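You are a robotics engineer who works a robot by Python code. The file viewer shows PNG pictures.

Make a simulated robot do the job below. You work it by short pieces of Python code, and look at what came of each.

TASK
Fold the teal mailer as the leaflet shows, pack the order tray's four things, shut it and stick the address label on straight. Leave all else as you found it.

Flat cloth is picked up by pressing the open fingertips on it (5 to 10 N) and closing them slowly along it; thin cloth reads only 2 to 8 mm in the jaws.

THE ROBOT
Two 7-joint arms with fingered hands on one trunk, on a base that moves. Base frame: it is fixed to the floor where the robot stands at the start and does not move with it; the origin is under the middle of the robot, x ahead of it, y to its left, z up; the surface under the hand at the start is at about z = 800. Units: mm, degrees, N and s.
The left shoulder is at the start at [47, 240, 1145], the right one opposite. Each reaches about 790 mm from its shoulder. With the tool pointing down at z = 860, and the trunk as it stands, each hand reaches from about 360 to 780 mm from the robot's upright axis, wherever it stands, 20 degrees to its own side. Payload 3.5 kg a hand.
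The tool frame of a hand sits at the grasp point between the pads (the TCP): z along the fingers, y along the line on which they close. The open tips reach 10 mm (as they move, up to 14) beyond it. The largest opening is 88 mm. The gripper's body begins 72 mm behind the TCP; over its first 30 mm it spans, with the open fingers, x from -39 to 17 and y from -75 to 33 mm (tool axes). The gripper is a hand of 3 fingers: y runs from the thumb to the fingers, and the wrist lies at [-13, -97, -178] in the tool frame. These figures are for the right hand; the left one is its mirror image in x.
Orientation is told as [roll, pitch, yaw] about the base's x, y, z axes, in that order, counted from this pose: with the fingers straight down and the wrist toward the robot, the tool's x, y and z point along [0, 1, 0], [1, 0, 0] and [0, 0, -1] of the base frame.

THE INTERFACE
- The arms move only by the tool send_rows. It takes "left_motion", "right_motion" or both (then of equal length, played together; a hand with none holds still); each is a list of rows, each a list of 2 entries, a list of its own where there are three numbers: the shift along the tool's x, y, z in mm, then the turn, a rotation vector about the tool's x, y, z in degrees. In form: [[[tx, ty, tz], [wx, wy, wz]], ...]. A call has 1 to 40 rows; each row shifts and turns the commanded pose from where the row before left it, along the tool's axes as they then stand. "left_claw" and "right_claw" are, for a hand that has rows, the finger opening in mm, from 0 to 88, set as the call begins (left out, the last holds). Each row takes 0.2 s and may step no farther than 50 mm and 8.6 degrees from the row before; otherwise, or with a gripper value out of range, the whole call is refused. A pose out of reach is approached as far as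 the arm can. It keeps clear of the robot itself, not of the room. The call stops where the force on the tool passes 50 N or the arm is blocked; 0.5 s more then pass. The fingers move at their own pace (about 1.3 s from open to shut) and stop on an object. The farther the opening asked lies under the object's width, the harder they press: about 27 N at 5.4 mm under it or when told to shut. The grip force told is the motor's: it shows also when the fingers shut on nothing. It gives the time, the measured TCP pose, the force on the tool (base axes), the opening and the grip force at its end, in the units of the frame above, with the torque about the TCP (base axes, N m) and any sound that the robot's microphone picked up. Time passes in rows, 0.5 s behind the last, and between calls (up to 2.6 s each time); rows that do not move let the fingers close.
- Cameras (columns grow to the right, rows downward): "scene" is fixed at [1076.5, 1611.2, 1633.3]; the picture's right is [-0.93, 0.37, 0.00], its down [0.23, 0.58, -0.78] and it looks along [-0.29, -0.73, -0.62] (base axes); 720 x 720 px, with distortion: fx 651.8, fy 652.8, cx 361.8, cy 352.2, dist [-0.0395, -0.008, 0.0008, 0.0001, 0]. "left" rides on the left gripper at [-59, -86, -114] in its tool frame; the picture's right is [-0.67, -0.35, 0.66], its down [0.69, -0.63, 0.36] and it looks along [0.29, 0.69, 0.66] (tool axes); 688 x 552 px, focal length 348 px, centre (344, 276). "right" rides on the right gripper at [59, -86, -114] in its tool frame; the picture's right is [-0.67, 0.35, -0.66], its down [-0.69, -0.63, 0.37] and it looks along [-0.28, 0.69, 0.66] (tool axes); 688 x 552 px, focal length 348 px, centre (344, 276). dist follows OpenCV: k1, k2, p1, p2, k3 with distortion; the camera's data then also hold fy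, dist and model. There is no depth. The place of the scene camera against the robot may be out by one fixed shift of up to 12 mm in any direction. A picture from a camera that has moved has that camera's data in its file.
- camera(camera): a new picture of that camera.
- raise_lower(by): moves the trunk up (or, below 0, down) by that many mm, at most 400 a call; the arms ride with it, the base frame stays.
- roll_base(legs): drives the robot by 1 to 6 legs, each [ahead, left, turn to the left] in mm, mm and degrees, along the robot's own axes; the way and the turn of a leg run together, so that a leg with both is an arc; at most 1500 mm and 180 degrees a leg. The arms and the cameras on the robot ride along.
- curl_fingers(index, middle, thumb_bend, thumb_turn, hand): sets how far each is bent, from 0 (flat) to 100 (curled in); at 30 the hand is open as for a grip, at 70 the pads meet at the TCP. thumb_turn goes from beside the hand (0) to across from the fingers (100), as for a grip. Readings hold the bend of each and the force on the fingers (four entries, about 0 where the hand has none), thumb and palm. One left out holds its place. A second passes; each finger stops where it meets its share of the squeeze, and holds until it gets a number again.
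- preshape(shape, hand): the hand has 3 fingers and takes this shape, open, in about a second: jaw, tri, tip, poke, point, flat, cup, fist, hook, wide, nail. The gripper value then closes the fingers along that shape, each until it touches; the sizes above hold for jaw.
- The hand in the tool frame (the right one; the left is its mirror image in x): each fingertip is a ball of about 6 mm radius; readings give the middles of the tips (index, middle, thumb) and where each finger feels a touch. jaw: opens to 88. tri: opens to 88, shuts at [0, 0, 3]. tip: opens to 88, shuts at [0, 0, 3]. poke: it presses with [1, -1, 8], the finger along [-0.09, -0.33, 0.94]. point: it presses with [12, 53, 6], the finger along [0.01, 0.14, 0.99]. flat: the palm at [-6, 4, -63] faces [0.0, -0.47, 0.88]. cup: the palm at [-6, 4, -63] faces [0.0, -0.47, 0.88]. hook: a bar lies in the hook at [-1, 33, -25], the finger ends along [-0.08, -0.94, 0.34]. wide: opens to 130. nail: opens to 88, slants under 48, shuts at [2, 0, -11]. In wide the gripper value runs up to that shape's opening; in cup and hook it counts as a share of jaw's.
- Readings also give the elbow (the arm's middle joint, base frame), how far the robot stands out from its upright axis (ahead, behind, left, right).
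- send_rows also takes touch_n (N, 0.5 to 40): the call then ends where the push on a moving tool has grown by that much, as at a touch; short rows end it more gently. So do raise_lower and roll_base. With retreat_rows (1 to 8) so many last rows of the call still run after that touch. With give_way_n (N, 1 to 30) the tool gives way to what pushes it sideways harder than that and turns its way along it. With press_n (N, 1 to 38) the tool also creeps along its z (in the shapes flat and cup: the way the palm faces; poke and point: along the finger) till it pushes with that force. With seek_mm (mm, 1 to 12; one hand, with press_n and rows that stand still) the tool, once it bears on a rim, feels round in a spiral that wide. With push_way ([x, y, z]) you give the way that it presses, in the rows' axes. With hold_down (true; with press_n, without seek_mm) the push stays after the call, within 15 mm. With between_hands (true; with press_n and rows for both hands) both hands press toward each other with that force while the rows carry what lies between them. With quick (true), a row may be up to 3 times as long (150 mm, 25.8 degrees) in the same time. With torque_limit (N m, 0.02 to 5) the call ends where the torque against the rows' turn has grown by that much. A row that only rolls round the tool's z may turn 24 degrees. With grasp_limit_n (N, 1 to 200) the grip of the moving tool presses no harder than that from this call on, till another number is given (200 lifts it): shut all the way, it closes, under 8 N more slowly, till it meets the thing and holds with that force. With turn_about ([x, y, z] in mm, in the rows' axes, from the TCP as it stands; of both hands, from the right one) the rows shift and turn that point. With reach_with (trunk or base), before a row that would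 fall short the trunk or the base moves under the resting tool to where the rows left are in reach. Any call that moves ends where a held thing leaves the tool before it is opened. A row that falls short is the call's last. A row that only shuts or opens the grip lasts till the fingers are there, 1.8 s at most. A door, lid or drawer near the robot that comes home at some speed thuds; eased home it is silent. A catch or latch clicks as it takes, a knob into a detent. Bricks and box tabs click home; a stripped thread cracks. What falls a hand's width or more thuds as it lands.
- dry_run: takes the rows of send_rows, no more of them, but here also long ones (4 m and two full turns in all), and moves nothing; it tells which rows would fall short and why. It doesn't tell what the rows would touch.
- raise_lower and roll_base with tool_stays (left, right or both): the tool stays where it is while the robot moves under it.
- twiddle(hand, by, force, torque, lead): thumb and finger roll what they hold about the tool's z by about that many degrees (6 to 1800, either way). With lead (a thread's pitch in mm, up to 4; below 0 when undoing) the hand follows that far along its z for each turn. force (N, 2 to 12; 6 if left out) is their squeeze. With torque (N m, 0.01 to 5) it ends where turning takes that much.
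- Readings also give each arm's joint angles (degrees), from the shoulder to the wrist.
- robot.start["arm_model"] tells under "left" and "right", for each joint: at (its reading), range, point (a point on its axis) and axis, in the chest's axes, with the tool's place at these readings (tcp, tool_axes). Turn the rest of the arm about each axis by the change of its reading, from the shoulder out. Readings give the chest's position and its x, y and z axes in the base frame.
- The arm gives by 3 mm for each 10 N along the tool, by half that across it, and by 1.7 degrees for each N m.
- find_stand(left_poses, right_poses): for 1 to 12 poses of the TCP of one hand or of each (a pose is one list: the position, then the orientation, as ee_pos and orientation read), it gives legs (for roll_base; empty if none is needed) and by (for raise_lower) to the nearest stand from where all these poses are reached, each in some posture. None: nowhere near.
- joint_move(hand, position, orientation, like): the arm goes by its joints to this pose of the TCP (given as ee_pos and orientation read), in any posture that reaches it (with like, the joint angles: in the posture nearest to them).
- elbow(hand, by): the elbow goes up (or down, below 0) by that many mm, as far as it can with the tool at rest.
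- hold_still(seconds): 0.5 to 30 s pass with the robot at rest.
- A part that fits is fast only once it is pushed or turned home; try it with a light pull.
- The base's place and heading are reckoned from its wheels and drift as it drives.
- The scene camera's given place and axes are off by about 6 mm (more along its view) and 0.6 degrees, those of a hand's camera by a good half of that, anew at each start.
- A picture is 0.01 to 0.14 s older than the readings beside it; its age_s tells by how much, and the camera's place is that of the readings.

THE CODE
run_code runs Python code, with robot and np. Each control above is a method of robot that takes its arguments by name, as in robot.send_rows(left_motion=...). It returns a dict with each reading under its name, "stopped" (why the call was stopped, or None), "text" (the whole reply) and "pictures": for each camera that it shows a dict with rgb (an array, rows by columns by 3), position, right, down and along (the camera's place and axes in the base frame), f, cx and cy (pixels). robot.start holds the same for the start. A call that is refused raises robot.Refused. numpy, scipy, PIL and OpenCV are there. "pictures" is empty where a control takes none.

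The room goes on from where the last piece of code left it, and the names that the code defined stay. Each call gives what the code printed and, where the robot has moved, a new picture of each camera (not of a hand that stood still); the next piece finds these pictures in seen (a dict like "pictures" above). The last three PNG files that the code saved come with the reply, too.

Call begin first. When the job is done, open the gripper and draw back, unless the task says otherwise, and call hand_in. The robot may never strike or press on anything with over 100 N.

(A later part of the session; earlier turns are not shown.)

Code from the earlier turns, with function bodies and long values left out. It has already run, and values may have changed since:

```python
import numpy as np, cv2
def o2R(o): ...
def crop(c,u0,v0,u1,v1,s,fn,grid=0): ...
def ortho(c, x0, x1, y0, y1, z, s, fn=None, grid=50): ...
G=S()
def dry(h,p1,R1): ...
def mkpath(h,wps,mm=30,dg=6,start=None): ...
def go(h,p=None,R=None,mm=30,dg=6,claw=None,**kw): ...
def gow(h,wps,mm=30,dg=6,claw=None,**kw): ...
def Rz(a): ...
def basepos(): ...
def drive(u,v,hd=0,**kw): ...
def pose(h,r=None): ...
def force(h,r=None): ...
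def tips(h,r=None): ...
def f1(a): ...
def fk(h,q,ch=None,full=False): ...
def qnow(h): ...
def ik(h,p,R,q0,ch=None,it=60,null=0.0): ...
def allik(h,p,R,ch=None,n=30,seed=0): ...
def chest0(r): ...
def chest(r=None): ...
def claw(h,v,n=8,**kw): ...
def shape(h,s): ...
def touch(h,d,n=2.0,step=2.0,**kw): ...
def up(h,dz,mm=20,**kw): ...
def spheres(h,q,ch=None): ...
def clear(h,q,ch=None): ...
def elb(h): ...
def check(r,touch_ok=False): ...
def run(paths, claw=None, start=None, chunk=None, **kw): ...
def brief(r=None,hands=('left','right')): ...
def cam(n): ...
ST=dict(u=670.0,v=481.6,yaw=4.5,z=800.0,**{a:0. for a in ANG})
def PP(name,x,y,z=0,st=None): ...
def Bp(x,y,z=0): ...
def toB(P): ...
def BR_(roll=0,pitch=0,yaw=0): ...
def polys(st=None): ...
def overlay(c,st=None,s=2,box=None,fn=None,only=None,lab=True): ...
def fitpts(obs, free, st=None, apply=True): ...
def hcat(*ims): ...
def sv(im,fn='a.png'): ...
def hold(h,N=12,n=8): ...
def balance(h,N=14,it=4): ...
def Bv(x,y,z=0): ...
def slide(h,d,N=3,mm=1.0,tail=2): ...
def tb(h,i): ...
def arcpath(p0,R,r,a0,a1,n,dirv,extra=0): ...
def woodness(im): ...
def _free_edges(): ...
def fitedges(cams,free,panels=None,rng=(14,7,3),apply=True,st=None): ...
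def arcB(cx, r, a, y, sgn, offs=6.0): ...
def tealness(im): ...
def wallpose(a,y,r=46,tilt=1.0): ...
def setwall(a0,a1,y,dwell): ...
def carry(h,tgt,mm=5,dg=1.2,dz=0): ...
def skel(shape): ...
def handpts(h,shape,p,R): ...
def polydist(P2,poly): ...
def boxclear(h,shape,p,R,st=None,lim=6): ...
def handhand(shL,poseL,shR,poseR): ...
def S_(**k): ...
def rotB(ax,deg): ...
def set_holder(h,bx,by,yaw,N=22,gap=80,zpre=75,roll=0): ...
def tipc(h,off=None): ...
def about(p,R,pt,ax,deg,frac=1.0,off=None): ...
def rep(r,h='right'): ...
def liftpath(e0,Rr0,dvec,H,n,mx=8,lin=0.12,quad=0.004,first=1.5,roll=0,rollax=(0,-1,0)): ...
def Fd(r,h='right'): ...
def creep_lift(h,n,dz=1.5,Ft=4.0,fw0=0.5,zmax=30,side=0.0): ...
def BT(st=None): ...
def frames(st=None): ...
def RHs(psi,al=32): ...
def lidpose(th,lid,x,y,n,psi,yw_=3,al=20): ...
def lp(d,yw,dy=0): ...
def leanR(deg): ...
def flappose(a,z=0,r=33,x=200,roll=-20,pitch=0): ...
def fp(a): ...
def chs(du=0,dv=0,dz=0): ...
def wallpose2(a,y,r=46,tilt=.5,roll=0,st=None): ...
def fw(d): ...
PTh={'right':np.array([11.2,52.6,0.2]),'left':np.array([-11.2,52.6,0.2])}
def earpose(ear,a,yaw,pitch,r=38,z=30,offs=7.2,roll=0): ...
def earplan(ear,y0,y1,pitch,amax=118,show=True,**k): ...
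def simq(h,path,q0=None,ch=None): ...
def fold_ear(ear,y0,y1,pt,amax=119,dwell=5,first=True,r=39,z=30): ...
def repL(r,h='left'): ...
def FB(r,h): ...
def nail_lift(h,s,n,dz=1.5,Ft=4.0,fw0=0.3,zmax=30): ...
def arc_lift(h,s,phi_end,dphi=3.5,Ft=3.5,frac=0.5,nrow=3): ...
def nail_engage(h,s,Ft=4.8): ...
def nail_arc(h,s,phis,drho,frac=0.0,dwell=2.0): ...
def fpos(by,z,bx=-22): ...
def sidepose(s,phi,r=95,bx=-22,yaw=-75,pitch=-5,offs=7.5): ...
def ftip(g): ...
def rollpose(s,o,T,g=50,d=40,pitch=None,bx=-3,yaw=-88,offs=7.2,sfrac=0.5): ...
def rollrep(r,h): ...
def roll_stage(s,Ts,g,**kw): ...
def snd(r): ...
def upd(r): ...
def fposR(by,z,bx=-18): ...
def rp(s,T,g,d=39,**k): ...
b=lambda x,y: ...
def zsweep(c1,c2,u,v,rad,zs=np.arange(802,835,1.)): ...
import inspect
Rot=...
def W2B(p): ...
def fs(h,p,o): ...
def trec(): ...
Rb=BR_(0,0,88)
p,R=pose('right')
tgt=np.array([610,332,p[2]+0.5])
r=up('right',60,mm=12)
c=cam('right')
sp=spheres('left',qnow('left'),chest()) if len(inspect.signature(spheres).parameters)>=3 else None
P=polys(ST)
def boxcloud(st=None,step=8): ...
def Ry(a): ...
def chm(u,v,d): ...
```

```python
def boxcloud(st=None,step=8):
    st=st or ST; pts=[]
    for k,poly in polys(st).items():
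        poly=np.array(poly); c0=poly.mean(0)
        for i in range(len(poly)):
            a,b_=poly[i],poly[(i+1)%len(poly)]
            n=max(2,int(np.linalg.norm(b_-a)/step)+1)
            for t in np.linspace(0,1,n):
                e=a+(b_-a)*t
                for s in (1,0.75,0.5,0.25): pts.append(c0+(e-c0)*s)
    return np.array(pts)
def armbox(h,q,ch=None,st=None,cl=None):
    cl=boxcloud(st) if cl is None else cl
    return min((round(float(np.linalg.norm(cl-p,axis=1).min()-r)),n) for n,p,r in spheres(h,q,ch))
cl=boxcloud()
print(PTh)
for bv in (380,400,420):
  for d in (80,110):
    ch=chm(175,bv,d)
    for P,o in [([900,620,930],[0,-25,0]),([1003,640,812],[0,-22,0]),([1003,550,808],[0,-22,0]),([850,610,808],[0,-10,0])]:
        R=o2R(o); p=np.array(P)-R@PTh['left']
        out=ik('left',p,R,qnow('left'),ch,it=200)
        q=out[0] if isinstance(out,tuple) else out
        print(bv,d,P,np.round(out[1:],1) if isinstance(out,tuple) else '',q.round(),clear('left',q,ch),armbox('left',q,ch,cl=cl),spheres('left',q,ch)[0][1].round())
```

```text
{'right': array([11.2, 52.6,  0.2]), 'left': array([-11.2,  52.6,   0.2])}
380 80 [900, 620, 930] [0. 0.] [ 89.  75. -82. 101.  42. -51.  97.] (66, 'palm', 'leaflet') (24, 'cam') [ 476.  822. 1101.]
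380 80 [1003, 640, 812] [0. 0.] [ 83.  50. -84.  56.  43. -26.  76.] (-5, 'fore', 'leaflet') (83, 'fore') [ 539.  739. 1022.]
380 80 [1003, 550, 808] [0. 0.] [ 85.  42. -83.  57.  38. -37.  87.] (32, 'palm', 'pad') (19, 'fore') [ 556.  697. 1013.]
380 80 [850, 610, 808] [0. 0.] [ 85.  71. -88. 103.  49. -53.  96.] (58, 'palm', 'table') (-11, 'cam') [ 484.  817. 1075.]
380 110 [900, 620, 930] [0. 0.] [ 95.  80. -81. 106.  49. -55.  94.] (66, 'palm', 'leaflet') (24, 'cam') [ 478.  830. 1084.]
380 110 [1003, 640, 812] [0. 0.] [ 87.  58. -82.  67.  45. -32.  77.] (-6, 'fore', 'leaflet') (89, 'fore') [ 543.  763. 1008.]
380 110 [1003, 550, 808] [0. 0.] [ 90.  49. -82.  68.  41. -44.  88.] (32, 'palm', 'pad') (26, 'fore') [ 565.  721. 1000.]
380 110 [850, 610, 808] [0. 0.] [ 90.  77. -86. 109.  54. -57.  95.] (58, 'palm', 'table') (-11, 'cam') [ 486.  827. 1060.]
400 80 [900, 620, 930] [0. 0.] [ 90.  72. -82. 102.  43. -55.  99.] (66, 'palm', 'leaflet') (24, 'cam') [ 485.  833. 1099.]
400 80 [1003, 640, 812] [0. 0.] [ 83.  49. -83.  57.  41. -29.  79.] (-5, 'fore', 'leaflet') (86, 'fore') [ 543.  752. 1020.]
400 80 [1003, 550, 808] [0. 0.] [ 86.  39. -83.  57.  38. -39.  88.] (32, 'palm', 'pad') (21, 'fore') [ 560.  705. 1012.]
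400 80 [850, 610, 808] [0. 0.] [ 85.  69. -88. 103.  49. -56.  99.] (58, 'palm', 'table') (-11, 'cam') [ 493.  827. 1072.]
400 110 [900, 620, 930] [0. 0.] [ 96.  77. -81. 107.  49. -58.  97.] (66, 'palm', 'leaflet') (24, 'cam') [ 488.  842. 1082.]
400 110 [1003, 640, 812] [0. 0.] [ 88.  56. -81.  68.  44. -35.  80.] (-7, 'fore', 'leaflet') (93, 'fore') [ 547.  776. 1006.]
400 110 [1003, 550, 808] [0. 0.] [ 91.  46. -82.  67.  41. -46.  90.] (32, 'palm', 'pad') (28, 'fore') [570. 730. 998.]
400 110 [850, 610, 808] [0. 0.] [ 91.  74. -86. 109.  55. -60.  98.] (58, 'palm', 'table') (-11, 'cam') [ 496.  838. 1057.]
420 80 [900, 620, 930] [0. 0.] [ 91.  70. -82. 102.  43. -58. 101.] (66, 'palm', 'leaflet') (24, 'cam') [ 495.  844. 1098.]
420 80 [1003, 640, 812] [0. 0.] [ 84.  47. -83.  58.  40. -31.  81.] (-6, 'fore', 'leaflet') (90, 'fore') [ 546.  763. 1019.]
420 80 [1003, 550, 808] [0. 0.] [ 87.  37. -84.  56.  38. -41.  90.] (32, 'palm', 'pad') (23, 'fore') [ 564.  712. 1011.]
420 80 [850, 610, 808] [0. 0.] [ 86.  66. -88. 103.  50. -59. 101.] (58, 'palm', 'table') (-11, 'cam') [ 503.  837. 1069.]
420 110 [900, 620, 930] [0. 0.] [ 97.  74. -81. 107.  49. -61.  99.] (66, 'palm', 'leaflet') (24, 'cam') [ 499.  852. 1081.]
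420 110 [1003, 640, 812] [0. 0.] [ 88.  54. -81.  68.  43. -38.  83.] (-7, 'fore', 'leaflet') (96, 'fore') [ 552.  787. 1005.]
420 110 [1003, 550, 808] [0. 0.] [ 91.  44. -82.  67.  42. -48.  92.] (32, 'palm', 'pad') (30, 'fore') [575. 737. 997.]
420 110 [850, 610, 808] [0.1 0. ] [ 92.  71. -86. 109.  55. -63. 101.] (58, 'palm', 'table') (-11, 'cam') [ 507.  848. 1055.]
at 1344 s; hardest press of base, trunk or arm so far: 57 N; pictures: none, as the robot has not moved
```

```python
def best(P,ch,q0,pitches,yaws):
    out=[]
    for pi in pitches:
        for y in yaws:
            R=o2R([0,pi,y]); p=np.array(P)-R@PTh['left']
            q,e1,e2=ik('left',p,R,q0,ch,it=100)
            if e1>1: continue
            a=clear('left',q,ch); b_=armbox('left',q,ch,cl=cl)
            out.append((min(a[0],b_[0]),pi,y,a,b_,q))
    out.sort(key=lambda t:-t[0]); return out
for bv in (310,350):
    ch=chm(175,bv,90); q0=np.array([85,60,-84,80,45,-40,88.])
    for P in ([1003,640,812],[1003,555,808],[920,590,808],[850,620,808],[780,640,808],[700,640,808],[900,620,930],[800,640,930],[700,650,950]):
        o=best(P,ch,q0,(-10,-20),(-40,-30,-20,-10,0,10,20))
        print(bv,P,[(t[0],t[1],t[2]) for t in o[:4]],o[0][3:5],o[0][5].round())
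```

```text
310 [1003, 640, 812] [(36, -10, 20), (31, -20, 10), (28, -10, 10), (27, -20, 20)] ((45, 'palm', 'pad'), (36, 'fore')) [ 92.  50. -89.  48.  73. -47.  74.]
310 [1003, 555, 808] [(36, -10, -10), (30, -20, -10), (25, -10, 0), (23, -10, -20)] ((41, 'palm', 'pad'), (36, 'fore')) [ 93.  48. -95.  45. 110. -28.  15.]
310 [920, 590, 808] [(38, -10, -10), (35, -20, -10), (27, -10, 0), (17, -20, 0)] ((38, 'flange', 'leaflet'), (49, 'cam')) [  95.   69. -101.   78.   75.  -23.   50.]
310 [850, 620, 808] [(31, -20, -10), (22, -10, -10), (14, -10, -20), (11, -20, -20)] ((31, 'flange', 'leaflet'), (38, 'cam')) [ 72.  83. -81.  99.  24. -23.  88.]
310 [780, 640, 808] [(56, -10, -10), (49, -10, 0), (44, -10, -20), (40, -20, -10)] ((56, 'palm', 'leaflet'), (71, 'cam')) [ 80.  95. -91. 111.  47. -25.  72.]
310 [700, 640, 808] [(58, -10, -20), (58, -10, -10), (58, -10, 0), (49, -10, -30)] ((58, 'palm', 'table'), (117, 'palm')) [ 75. 107. -93. 121.  39. -12.  63.]
310 [900, 620, 930] [(62, -10, 0), (50, -10, -10), (49, -10, 20), (49, -20, -10)] ((66, 'palm', 'leaflet'), (62, 'cam')) [102.  81. -91.  90.  83. -46.  60.]
310 [800, 640, 930] [(89, -10, -10), (86, -10, -20), (86, -20, -20), (81, -20, -10)] ((96, 'palm', 'leaflet'), (89, 'cam')) [100. 100. -93. 110.  87. -37.  44.]
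310 [700, 650, 950] [(159, -20, -40), (156, -10, -40), (152, -20, -30), (150, -10, -30)] ((159, 'palm', 'leaflet'), (159, 'palm')) [  0. 134. -23. 105.  31.  43.  52.]
350 [1003, 640, 812] [(45, -10, 20), (33, -20, 20), (29, -20, 10), (26, -10, 10)] ((45, 'palm', 'pad'), (47, 'fore')) [ 92.  47. -88.  51.  70. -51.  81.]
350 [1003, 555, 808] [(41, -10, -10), (34, -10, 0), (30, -20, -10), (22, -10, -20)] ((41, 'palm', 'pad'), (48, 'fore')) [ 96.  46. -98.  48. 101. -27.  27.]
350 [920, 590, 808] [(38, -10, -10), (35, -20, -10), (28, -10, 0), (18, -20, 0)] ((38, 'flange', 'leaflet'), (49, 'cam')) [ 93.  66. -96.  81.  67. -29.  61.]
350 [850, 620, 808] [(31, -20, -10), (22, -10, -10), (14, -10, -20), (10, -20, -20)] ((31, 'flange', 'leaflet'), (38, 'cam')) [ 74.  80. -80. 102.  25. -31.  92.]
350 [780, 640, 808] [(56, -10, -10), (49, -10, 0), (44, -10, -20), (40, -20, -10)] ((56, 'palm', 'leaflet'), (71, 'cam')) [ 80.  91. -88. 115.  44. -34.  81.]
350 [700, 640, 808] [(58, -10, -20), (58, -10, -10), (58, -10, 0), (49, -10, -30)] ((58, 'palm', 'table'), (117, 'palm')) [ 74. 103. -89. 126.  33. -21.  75.]
350 [900, 620, 930] [(62, -10, 0), (50, -10, -10), (49, -10, 10), (49, -10, 20)] ((66, 'palm', 'leaflet'), (62, 'cam')) [102.  77. -89.  93.  79. -52.  69.]
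350 [800, 640, 930] [(89, -10, -10), (86, -10, -20), (86, -20, -20), (81, -20, -10)] ((96, 'palm', 'leaflet'), (89, 'cam')) [100.  97. -90. 114.  80. -42.  57.]
350 [700, 650, 950] [(159, -20, -40), (156, -10, -40), (152, -20, -30), (150, -10, -30)] ((159, 'palm', 'leaflet'), (159, 'palm')) [ 121.  116. -120.  115.  153.  -30.  -48.]
at 1344 s; hardest press of base, trunk or arm so far: 57 N; pictures: none, as the robot has not moved
```

```python
r=gow('right',[(np.array([580,320,1000.]),pose('right')[1]),(np.array([480,330,1160.]),o2R([0,-15,35]))],mm=30)
r=shape('left','point')
r=go('left',np.array([520,880,1120.]),o2R([0,-10,-20]),mm=30)
print(elb('left'),elb('right'))
r=drive(172,350)
r=upd(robot.raise_lower(by=-90)); trec(); brief(r)
c=cam('scene'); overlay(c,ST,4,(340,200,520,380),'ov.png')
```

```text
[ 188. 1128. 1264.] [ 119.  100. 1277.]
base [169.4599622  359.59199269  -0.4       ] None
([-139.0, 315.0], array([ 4.8400e+01, -9.0000e-01,  1.0546e+03]), np.float64(15.1)) [454.0, 244.0, 562.0, 560.0] [ 215.  843. 1215.] [ 158. -123. 1182.] [ 570.  632. 1031.] [ 530.   79. 1073.]
t=1356.1
 L p=[570.1, 632.4, 1030.8] o=[0.3, -10.3, -20.0] F=[-0.8, 0.2, 0.6] gap=80.6 ff=[0.0, 0.0, 0.0, 0.1] tips=[[613.4, 604.6, 1040.0], [558.7, 644.5, 1077.1], [585.2, 611.1, 1058.0]] elb=[ 215.  843. 1215.]
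 R p=[529.5, 78.9, 1072.9] o=[-0.4, -14.9, 35.2] F=[-0.5, 0.0, -0.7] gap=33.8 ff=[0.0, 0.0, 0.0, 0.0] tips=[[545.4, 96.5, 1075.1], [553.9, 83.5, 1076.7], [510.5, 65.9, 1064.5]] elb=[ 158. -123. 1182.]
at 1356 s; hardest press of base, trunk or arm so far: 57 N; pictures: scene, right, left, ov.png
```

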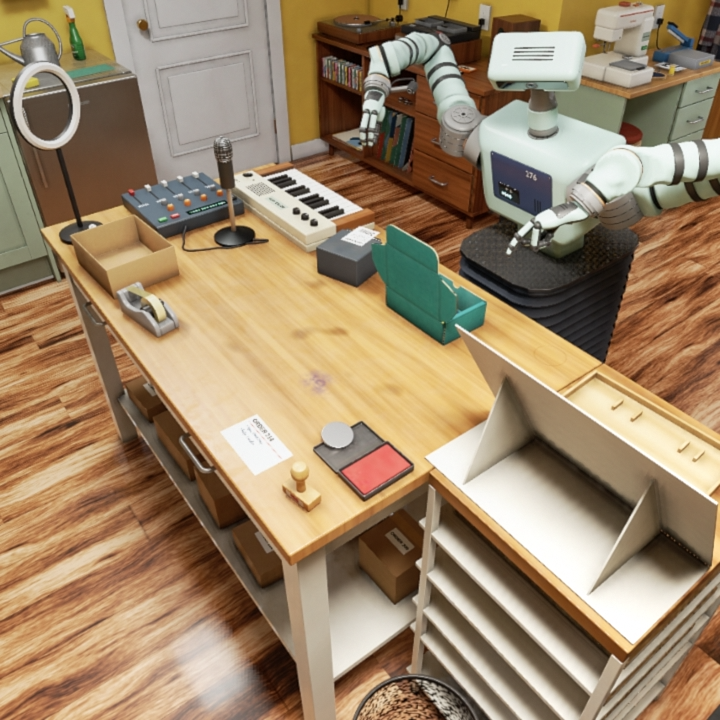

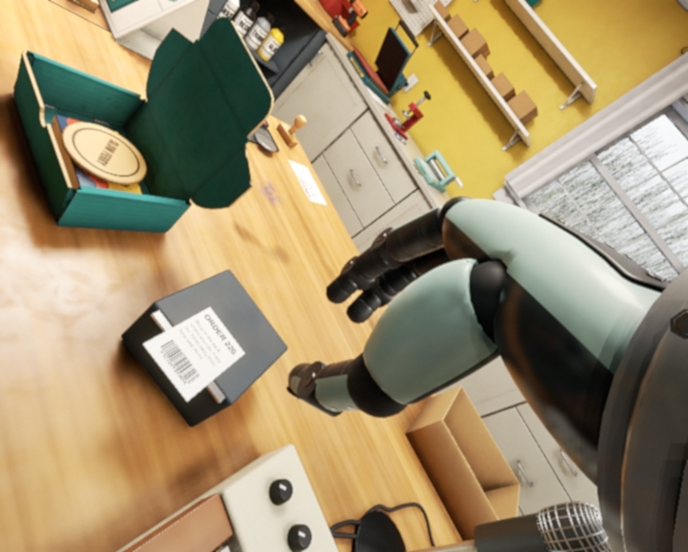

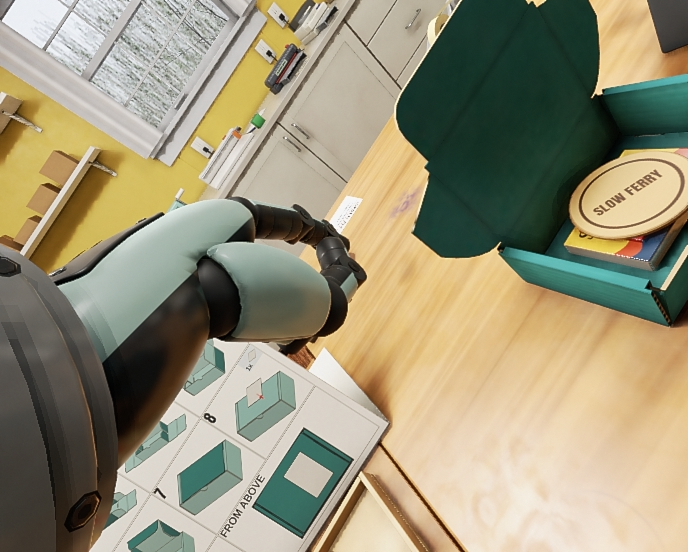

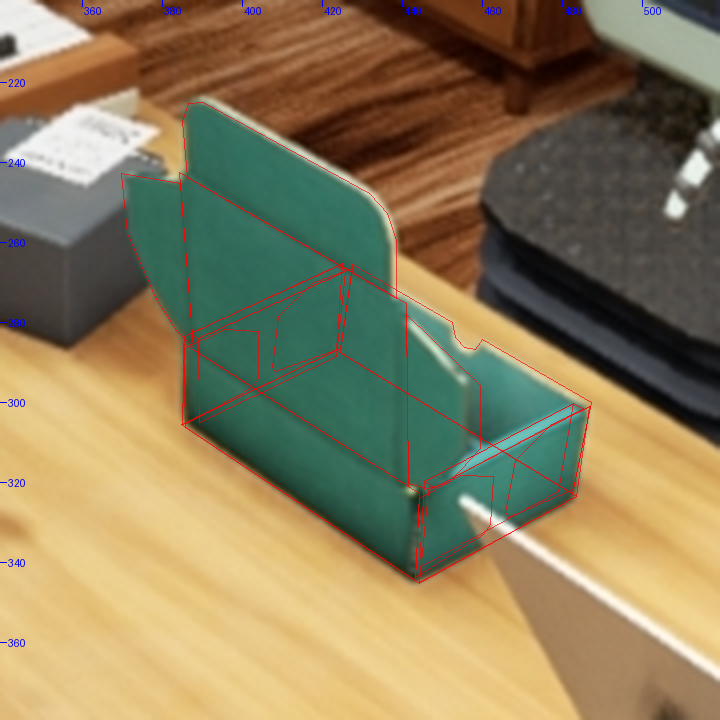

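```python
def pgo(P,o,mm=20,dg=4,h='left',**kw):
    R=o2R(o); p=np.array(P,float)-R@PTh[h]
    path=mkpath(h,[(p,R)],mm,dg)
    q=qnow(h); ch=chest(); worst=(999,)
    for (pp,RR) in path:
        q,e1,e2=ik(h,pp,RR,q,ch)
        a=clear(h,q,ch); b_=armbox(h,q,ch,cl=cl)
        worst=min(worst,a,b_+('box',))
    print('pred',worst,'err',round(e1,1),q.round())
    if worst[0]<12 or e1>2: raise Exception('not clear')
    r=run({h:path},**kw); q=qnow(h)
    print(' now',tips(h)[0].round(1),q.round(),clear(h,q,chest()),armbox(h,q,chest(),cl=cl),elb(h),f1(force(h)) if False else '',r['stopped'])
    return r
r=pgo([720,645,970],[0,-10,-15])
r=pgo([820,635,940],[0,-10,-10])
r=pgo([930,615,900],[0,-10,-2])
c1=cam('left'); ortho(c1,920,1080,520,700,810,5,'o1.png',grid=20)
```

```text
pred (138, 'palm', 'box') err 0.0 [ 58. 110. -38. 128.  92. -49.  53.]
 now [720.1 645.3 967.6] [ 58. 110. -38. 128.  93. -49.  52.] (172, 'palm', 'leaflet') (137, 'palm') [ 318.  877. 1149.]  None
pred (85, 'cam', 'box') err 0.0 [ 66.  84. -41. 111.  83. -67.  59.]
 now [816.7 632.5 939.2] [ 66.  84. -41. 111.  84. -67.  58.] (89, 'palm', 'leaflet') (87, 'cam') [ 417.  862. 1063.]  None
pred (42, 'flange', 'leaflet') err 0.0 [ 75.  62. -48.  85.  71. -71.  60.]
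 now [929.7 615.3 900.1] [ 75.  62. -47.  84.  72. -71.  60.] (42, 'flange', 'leaflet') (71, 'cam') [ 507.  792. 1015.]  None
at 1361 s; hardest press of base, trunk or arm so far: 57 N; pictures: scene, left, o1.png
```

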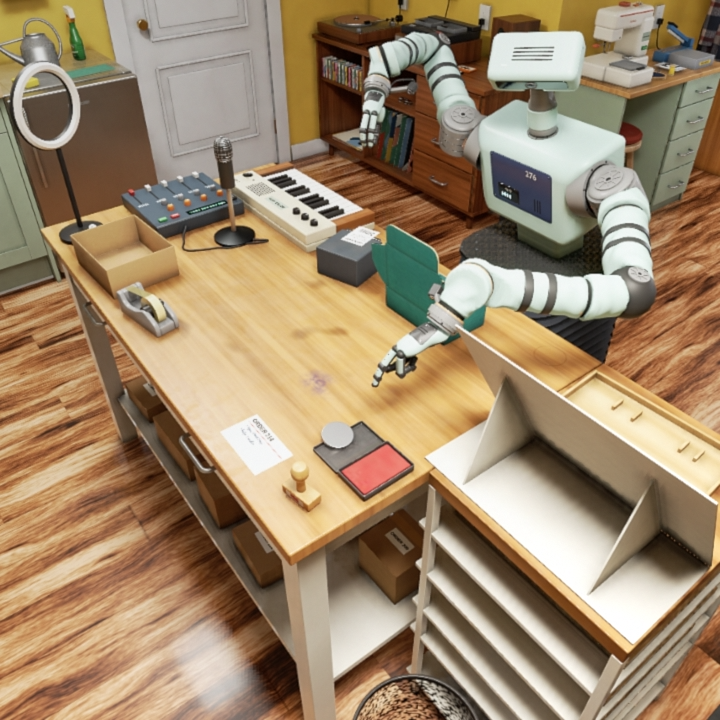

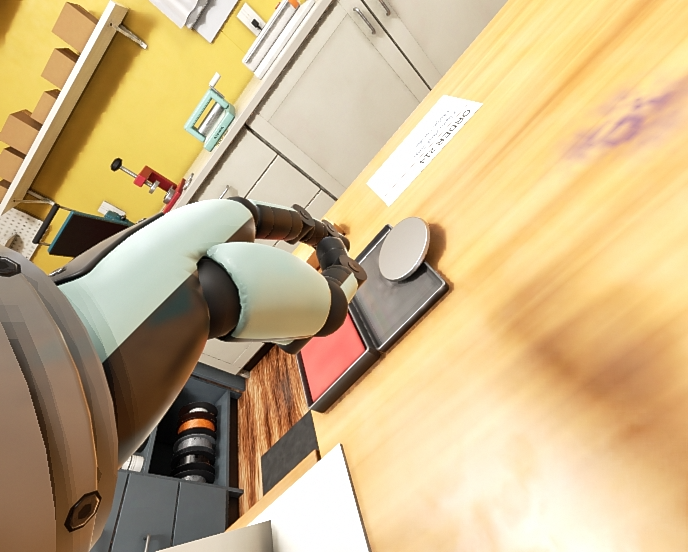

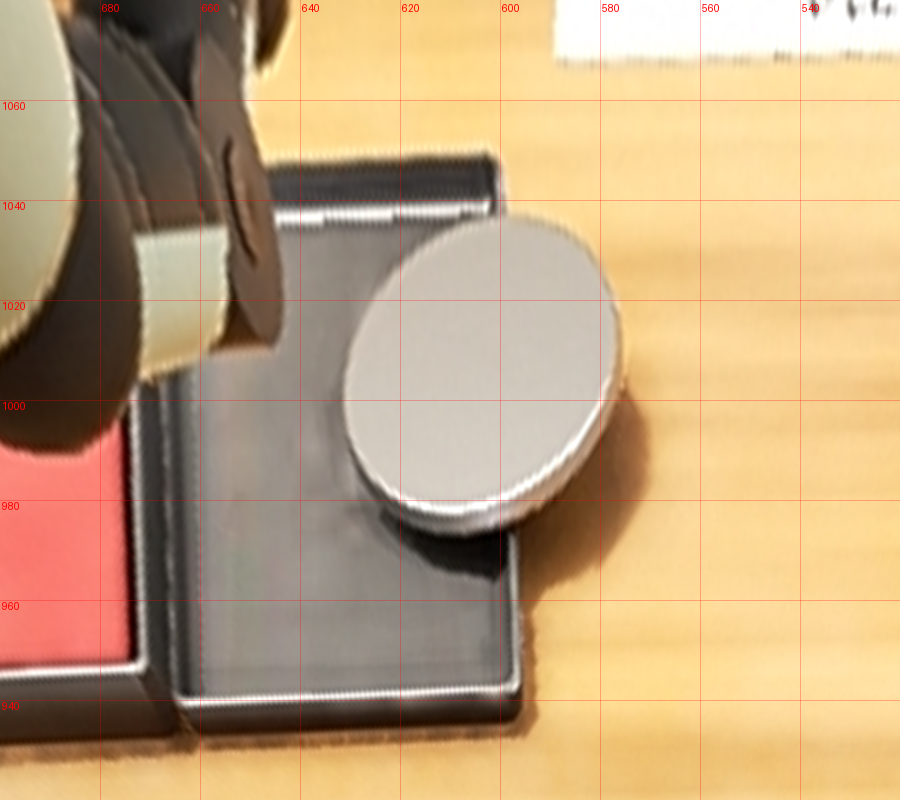

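```python
r=upd(robot.elbow(hand='left',by=60)); q=qnow('left'); print(q.round(),elb('left'),clear('left',q,chest()),armbox('left',q,chest(),cl=cl))
r=pgo([998,584,845],[0,-12,-3],mm=15)
c2=cam('left'); ortho(c2,940,1060,540,660,815,7,'o1.png',grid=10); crop(c2,280,160,480,360,4,'c1.png')
```

```text
[ 91.  68. -75.  85.  75. -56.  65.] [ 503.  797. 1081.] (41, 'flange', 'leaflet') (71, 'cam')
pred (40, 'flange', 'leaflet') err 0.0 [ 89.  51. -76.  60.  72. -45.  54.]
 now [997.4 586.2 845.6] [ 89.  51. -75.  60.  72. -46.  54.] (41, 'fore', 'leaflet') (71, 'fore') [ 552.  728. 1035.]  None
at 1364 s; hardest press of base, trunk or arm so far: 57 N; pictures: scene, left, o1.png, c1.png
```

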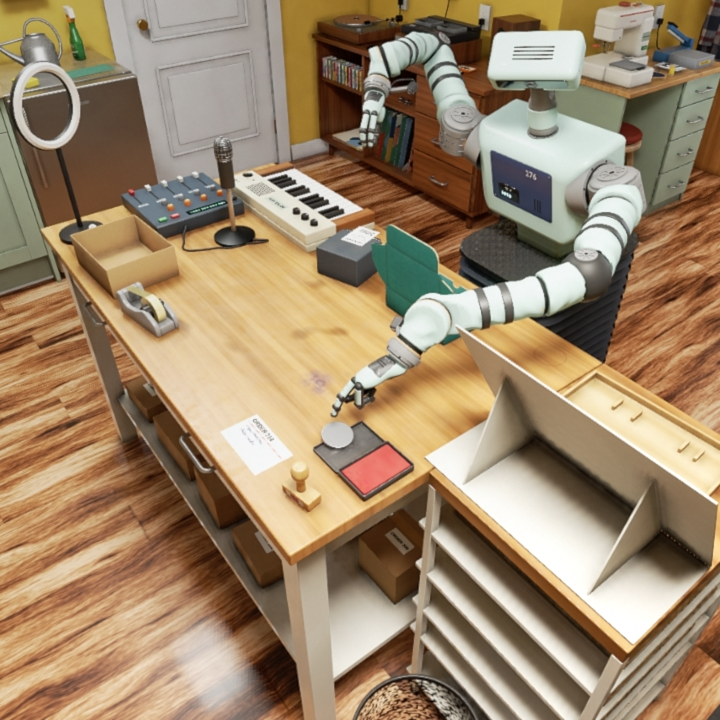

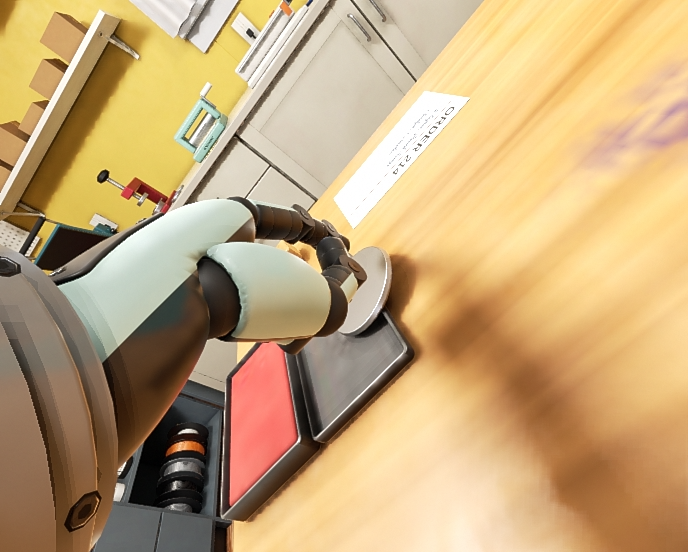

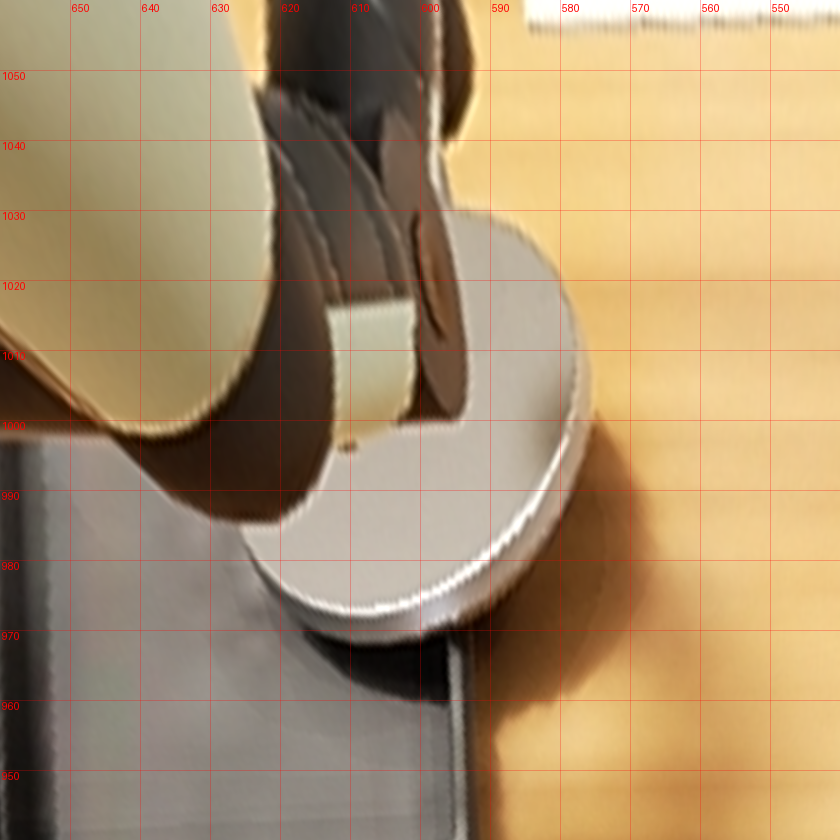

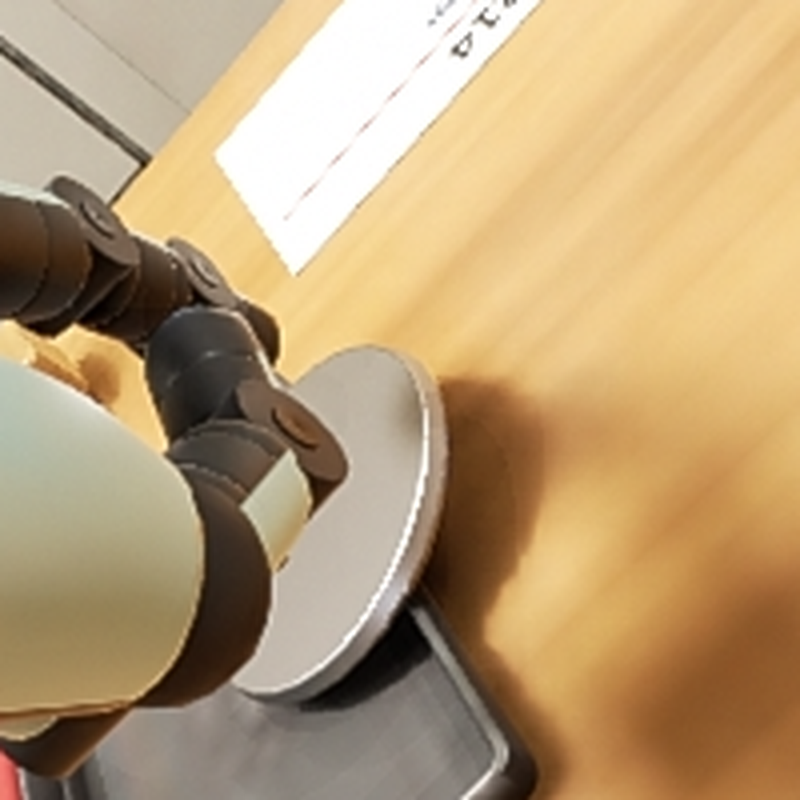

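```python
r=touch('left',[1,-2,-14],1.5,4); print(tips('left')[0],r['stopped'])
r=touch('left',[0,-1,-20],1.5,1.5); print(tips('left')[0],r['stopped']); brief(r,('left',))
c2=cam('left'); crop(c2,280,160,480,360,4,'c1.png')
c=cam('scene'); crop(c,300,390,400,480,8,'c2.png')
```

```text
[998.01902084 583.57151086 830.61426435] None
[998.63348508 582.7993597  813.61038467] stopped in row 14 (left hand): the force on the tool changed by as much as was asked; the commanded pose now lies on the row's line, as far along as the tool got
t=1369.1 STOP stopped in row 14 (left hand): the force on the tool changed by as much as was asked; the comma
 L p=[948.0, 597.4, 801.9] o=[0.0, -12.1, -2.9] F=[0.7, 0.3, 1.8] gap=80.6 ff=[1.4, 0.0, 0.0, 0.1] tips=[[998.6, 582.8, 813.6], [932.1, 605.9, 847.7], [967.8, 581.6, 829.8]] elb=[ 552.  718. 1017.]
 left_touch: [[-9.9, 51.9, 4.6], None, None]
at 1369 s; hardest press of base, trunk or arm so far: 57 N; pictures: scene, left, c1.png, c2.png
```

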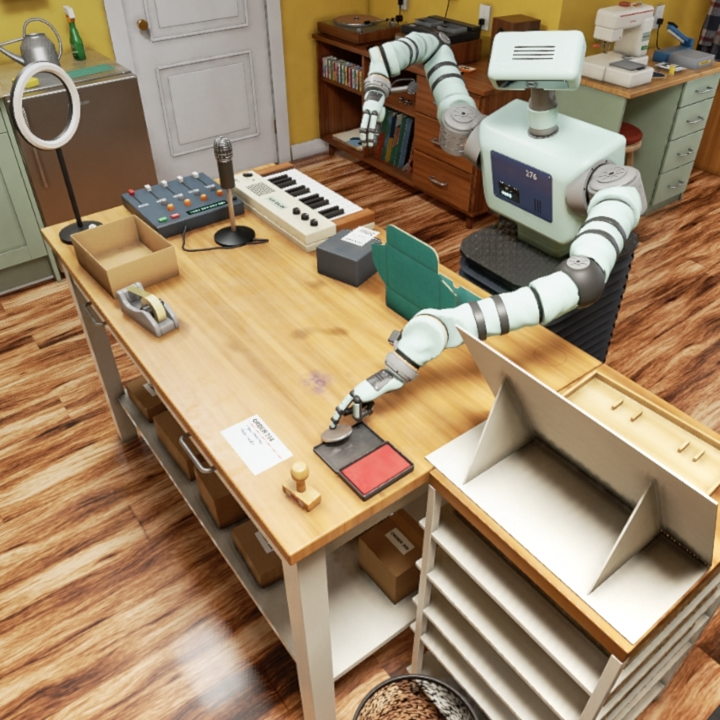

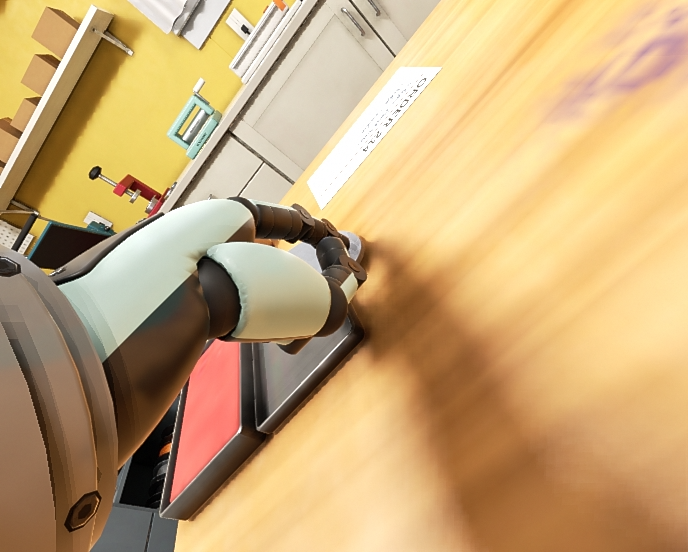

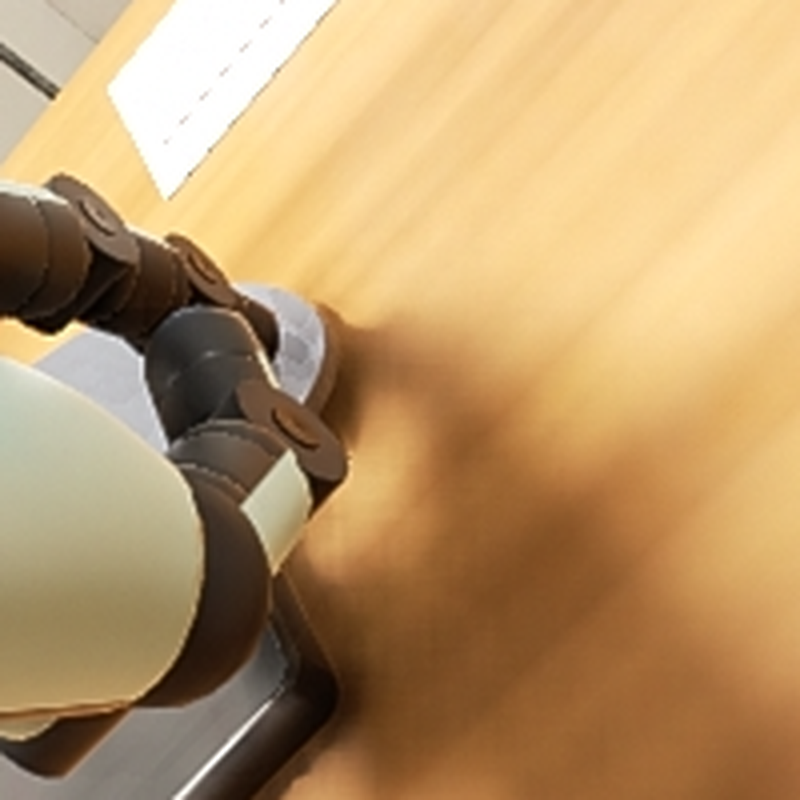

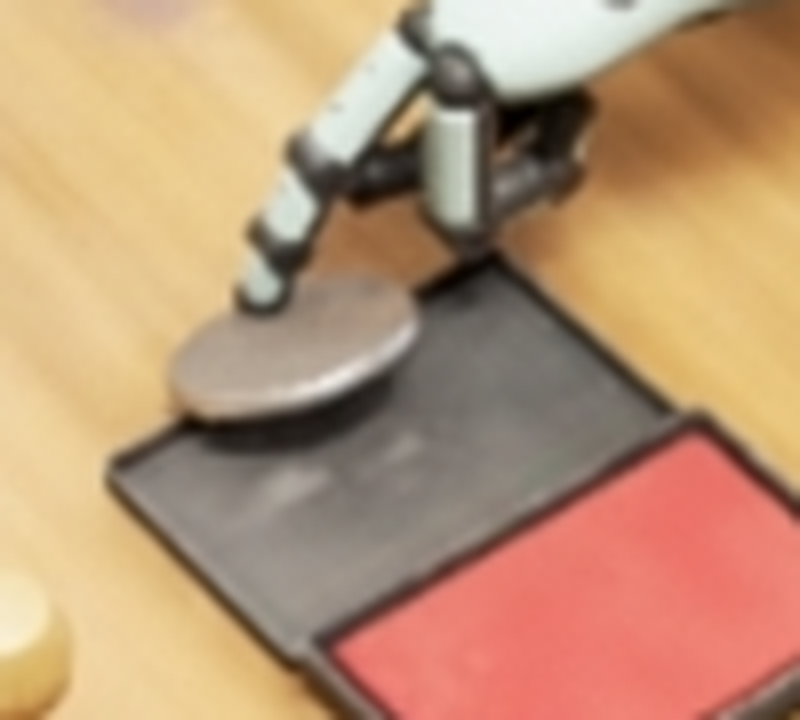

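```python
def drag(P,o,N=2.0,mm=4,dg=1,h='left'):
    R=o2R(o); t0=tips(h)[0]; P=np.array([P[0],P[1],t0[2]]); p0,R0=pose(h); off=R0.T@(t0-p0)
    p=P-R@off
    n=int(max(np.linalg.norm(P-t0)/mm,1))+1
    rv=Rot.from_matrix(R@R0.T).as_rotvec()
    path=[]
    for k in range(1,n+1):
        Rk=Rot.from_rotvec(rv*k/n).as_matrix()@R0; path.append((t0+(P-t0)*k/n-Rk@off,Rk))
    q=qnow(h); ch=chest(); worst=(999,)
    for (pp,RR) in path:
        q,e1,e2=ik(h,pp,RR,q,ch); worst=min(worst,clear(h,q,ch),armbox(h,q,ch,cl=cl)+('box',))
    print('pred',worst,'err',round(e1,1),q.round(),n)
    if worst[0]<12 or e1>2: raise Exception('not clear')
    r=run({h:path},press_n=N,push_way=[float(x) for x in R0.T@np.array([0,0,-1.])]); q=qnow(h)
    print(' now',tips(h)[0].round(1),q.round(),clear(h,q,chest()),armbox(h,q,chest(),cl=cl),elb(h),r['stopped'],r['left_finger forces'])
    return r
r=drag([995,540],[0,-12,-11],2.0,3)
c=cam('scene'); crop(c,280,380,400,480,7,'c2.png')
```

```text
pred (41, 'fore', 'leaflet') err 0.0 [ 87.  46. -74.  56.  74. -39.  42.] 15
 now [997.3 538.6 802.9] [ 86.  45. -74.  55.  72. -38.  42.] (38, 'palm', 'pad') (46, 'fore') [ 556.  704. 1009.] None [1.3, 0.0, 0.0, 0.0, 0.1, 0.0]
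at 1373 s; hardest press of base, trunk or arm so far: 57 N; pictures: scene, left, c2.png
```

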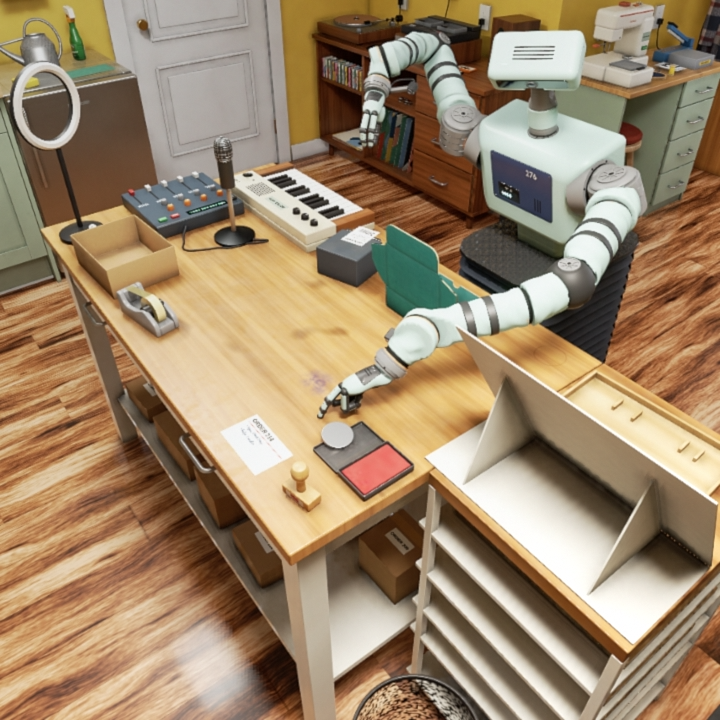

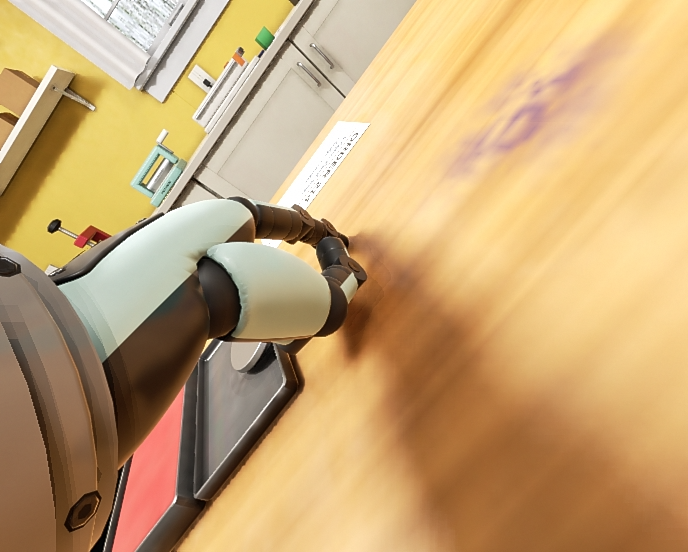

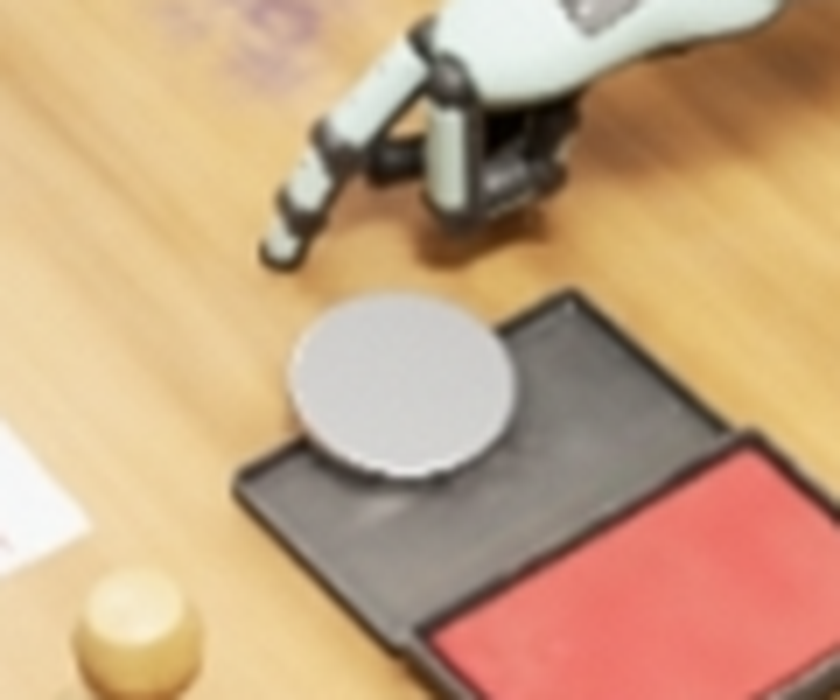

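```python
r=up('left',45,mm=10)
r=pgo([965,625,880],[0,-10,8])
c1=cam('left'); ortho(c1,940,1060,550,680,808,6,'o1.png',grid=10)
c=cam('scene'); ortho(c,940,1060,550,680,808,6,'o2.png',grid=10)
```

```text
pred (45, 'flange', 'leaflet') err 0.0 [ 90.  59. -74.  74.  70. -62.  74.]
 now [963.8 625.7 877.6] [ 90.  60. -74.  74.  70. -60.  73.] (43, 'flange', 'leaflet') (88, 'fore') [ 533.  763. 1055.]  None
at 1375 s; hardest press of base, trunk or arm so far: 57 N; pictures: scene, left, o1.png, o2.png
```

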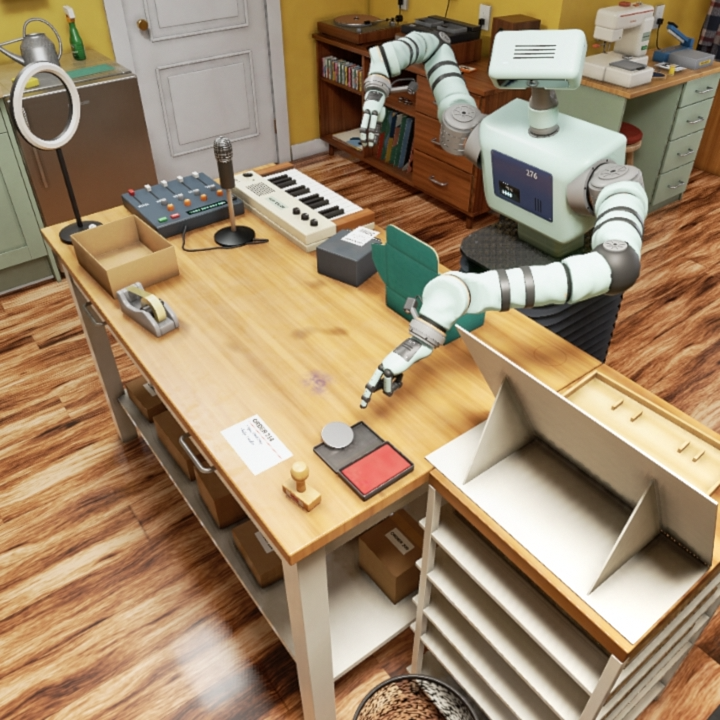

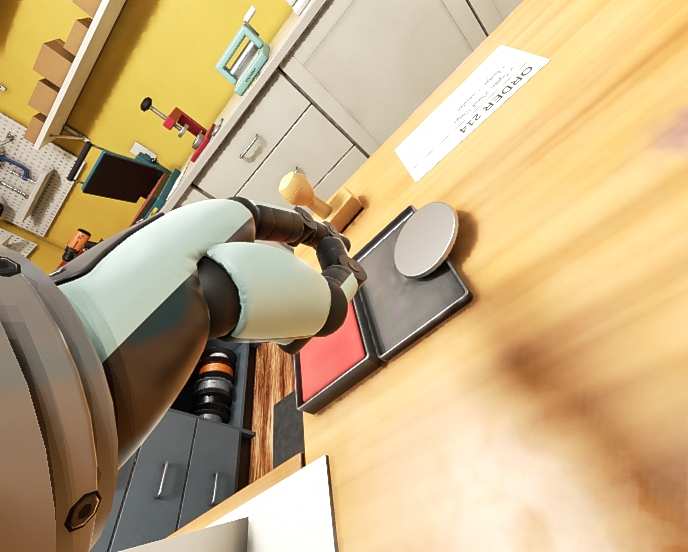

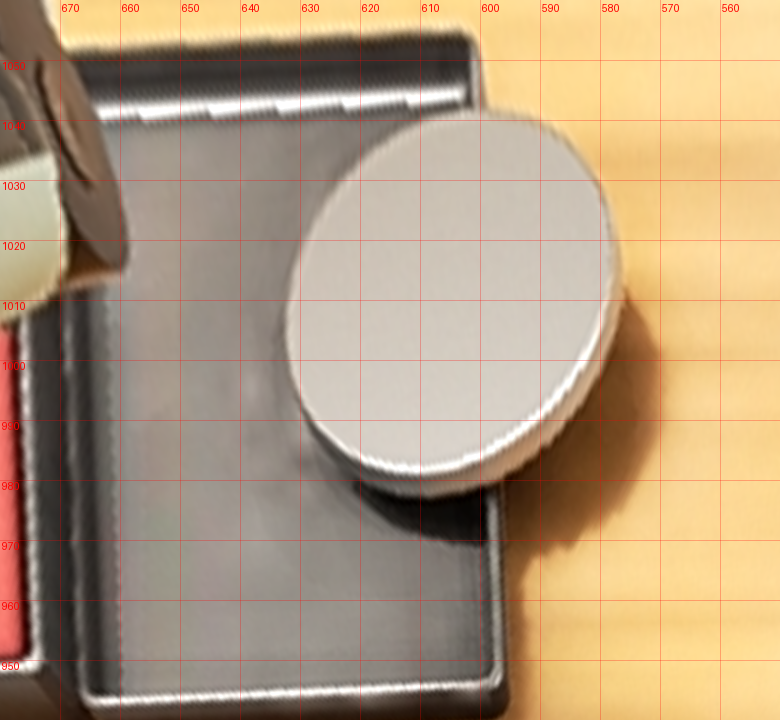

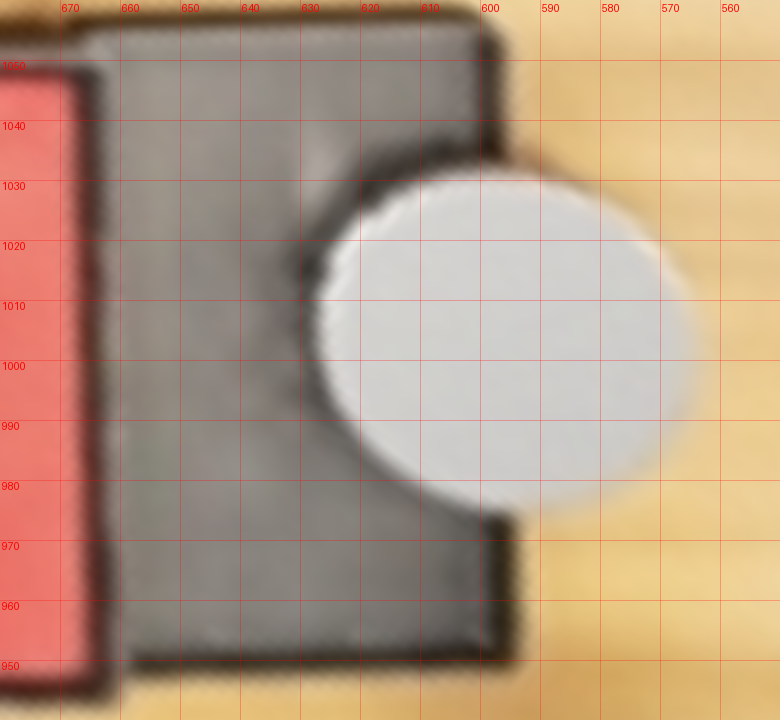

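```python
r=pgo([1003,644,835],[0,-11,13],mm=12)
r=pgo([1003,644,816],[0,-11,13],mm=5,touch_n=1.5)
r=touch('left',[0,0,-14],1.2,1.2); print(tips('left')[0],r['stopped'],r['left_finger forces'],r.get('left_touch'))
c=cam('scene'); crop(c,280,380,400,480,7,'c2.png')
```

```text
pred (33, 'fore', 'leaflet') err 0.0 [ 88.  50. -75.  56.  65. -54.  72.]
 now [1003.7  642.3  835.6] [ 88.  49. -74.  55.  66. -55.  70.] (33, 'fore', 'leaflet') (74, 'fore') [ 551.  719. 1033.]  None
pred (31, 'fore', 'leaflet') err 0.0 [ 87.  48. -75.  55.  63. -52.  72.]
Traceback (most recent call last):
  File "code208", line 2, in <module>
    r=pgo([1003,644,816],[0,-11,13],mm=5,touch_n=1.5)
  File "code203", line 11, in pgo
    r=run({h:path},**kw); q=qnow(h)
Abort: left predicted clearance {'clear': (31, 'fore', 'leaflet'), 'err': 0.0, 'margin': 53, 'elbow_z': 1019, 'q': array([ 87.,  48., -75.,  55.,  63., -52.,  72.])} now (33, 'fore', 'leaflet')
at 1377 s; hardest press of base, trunk or arm so far: 57 N; pictures: scene, left
```

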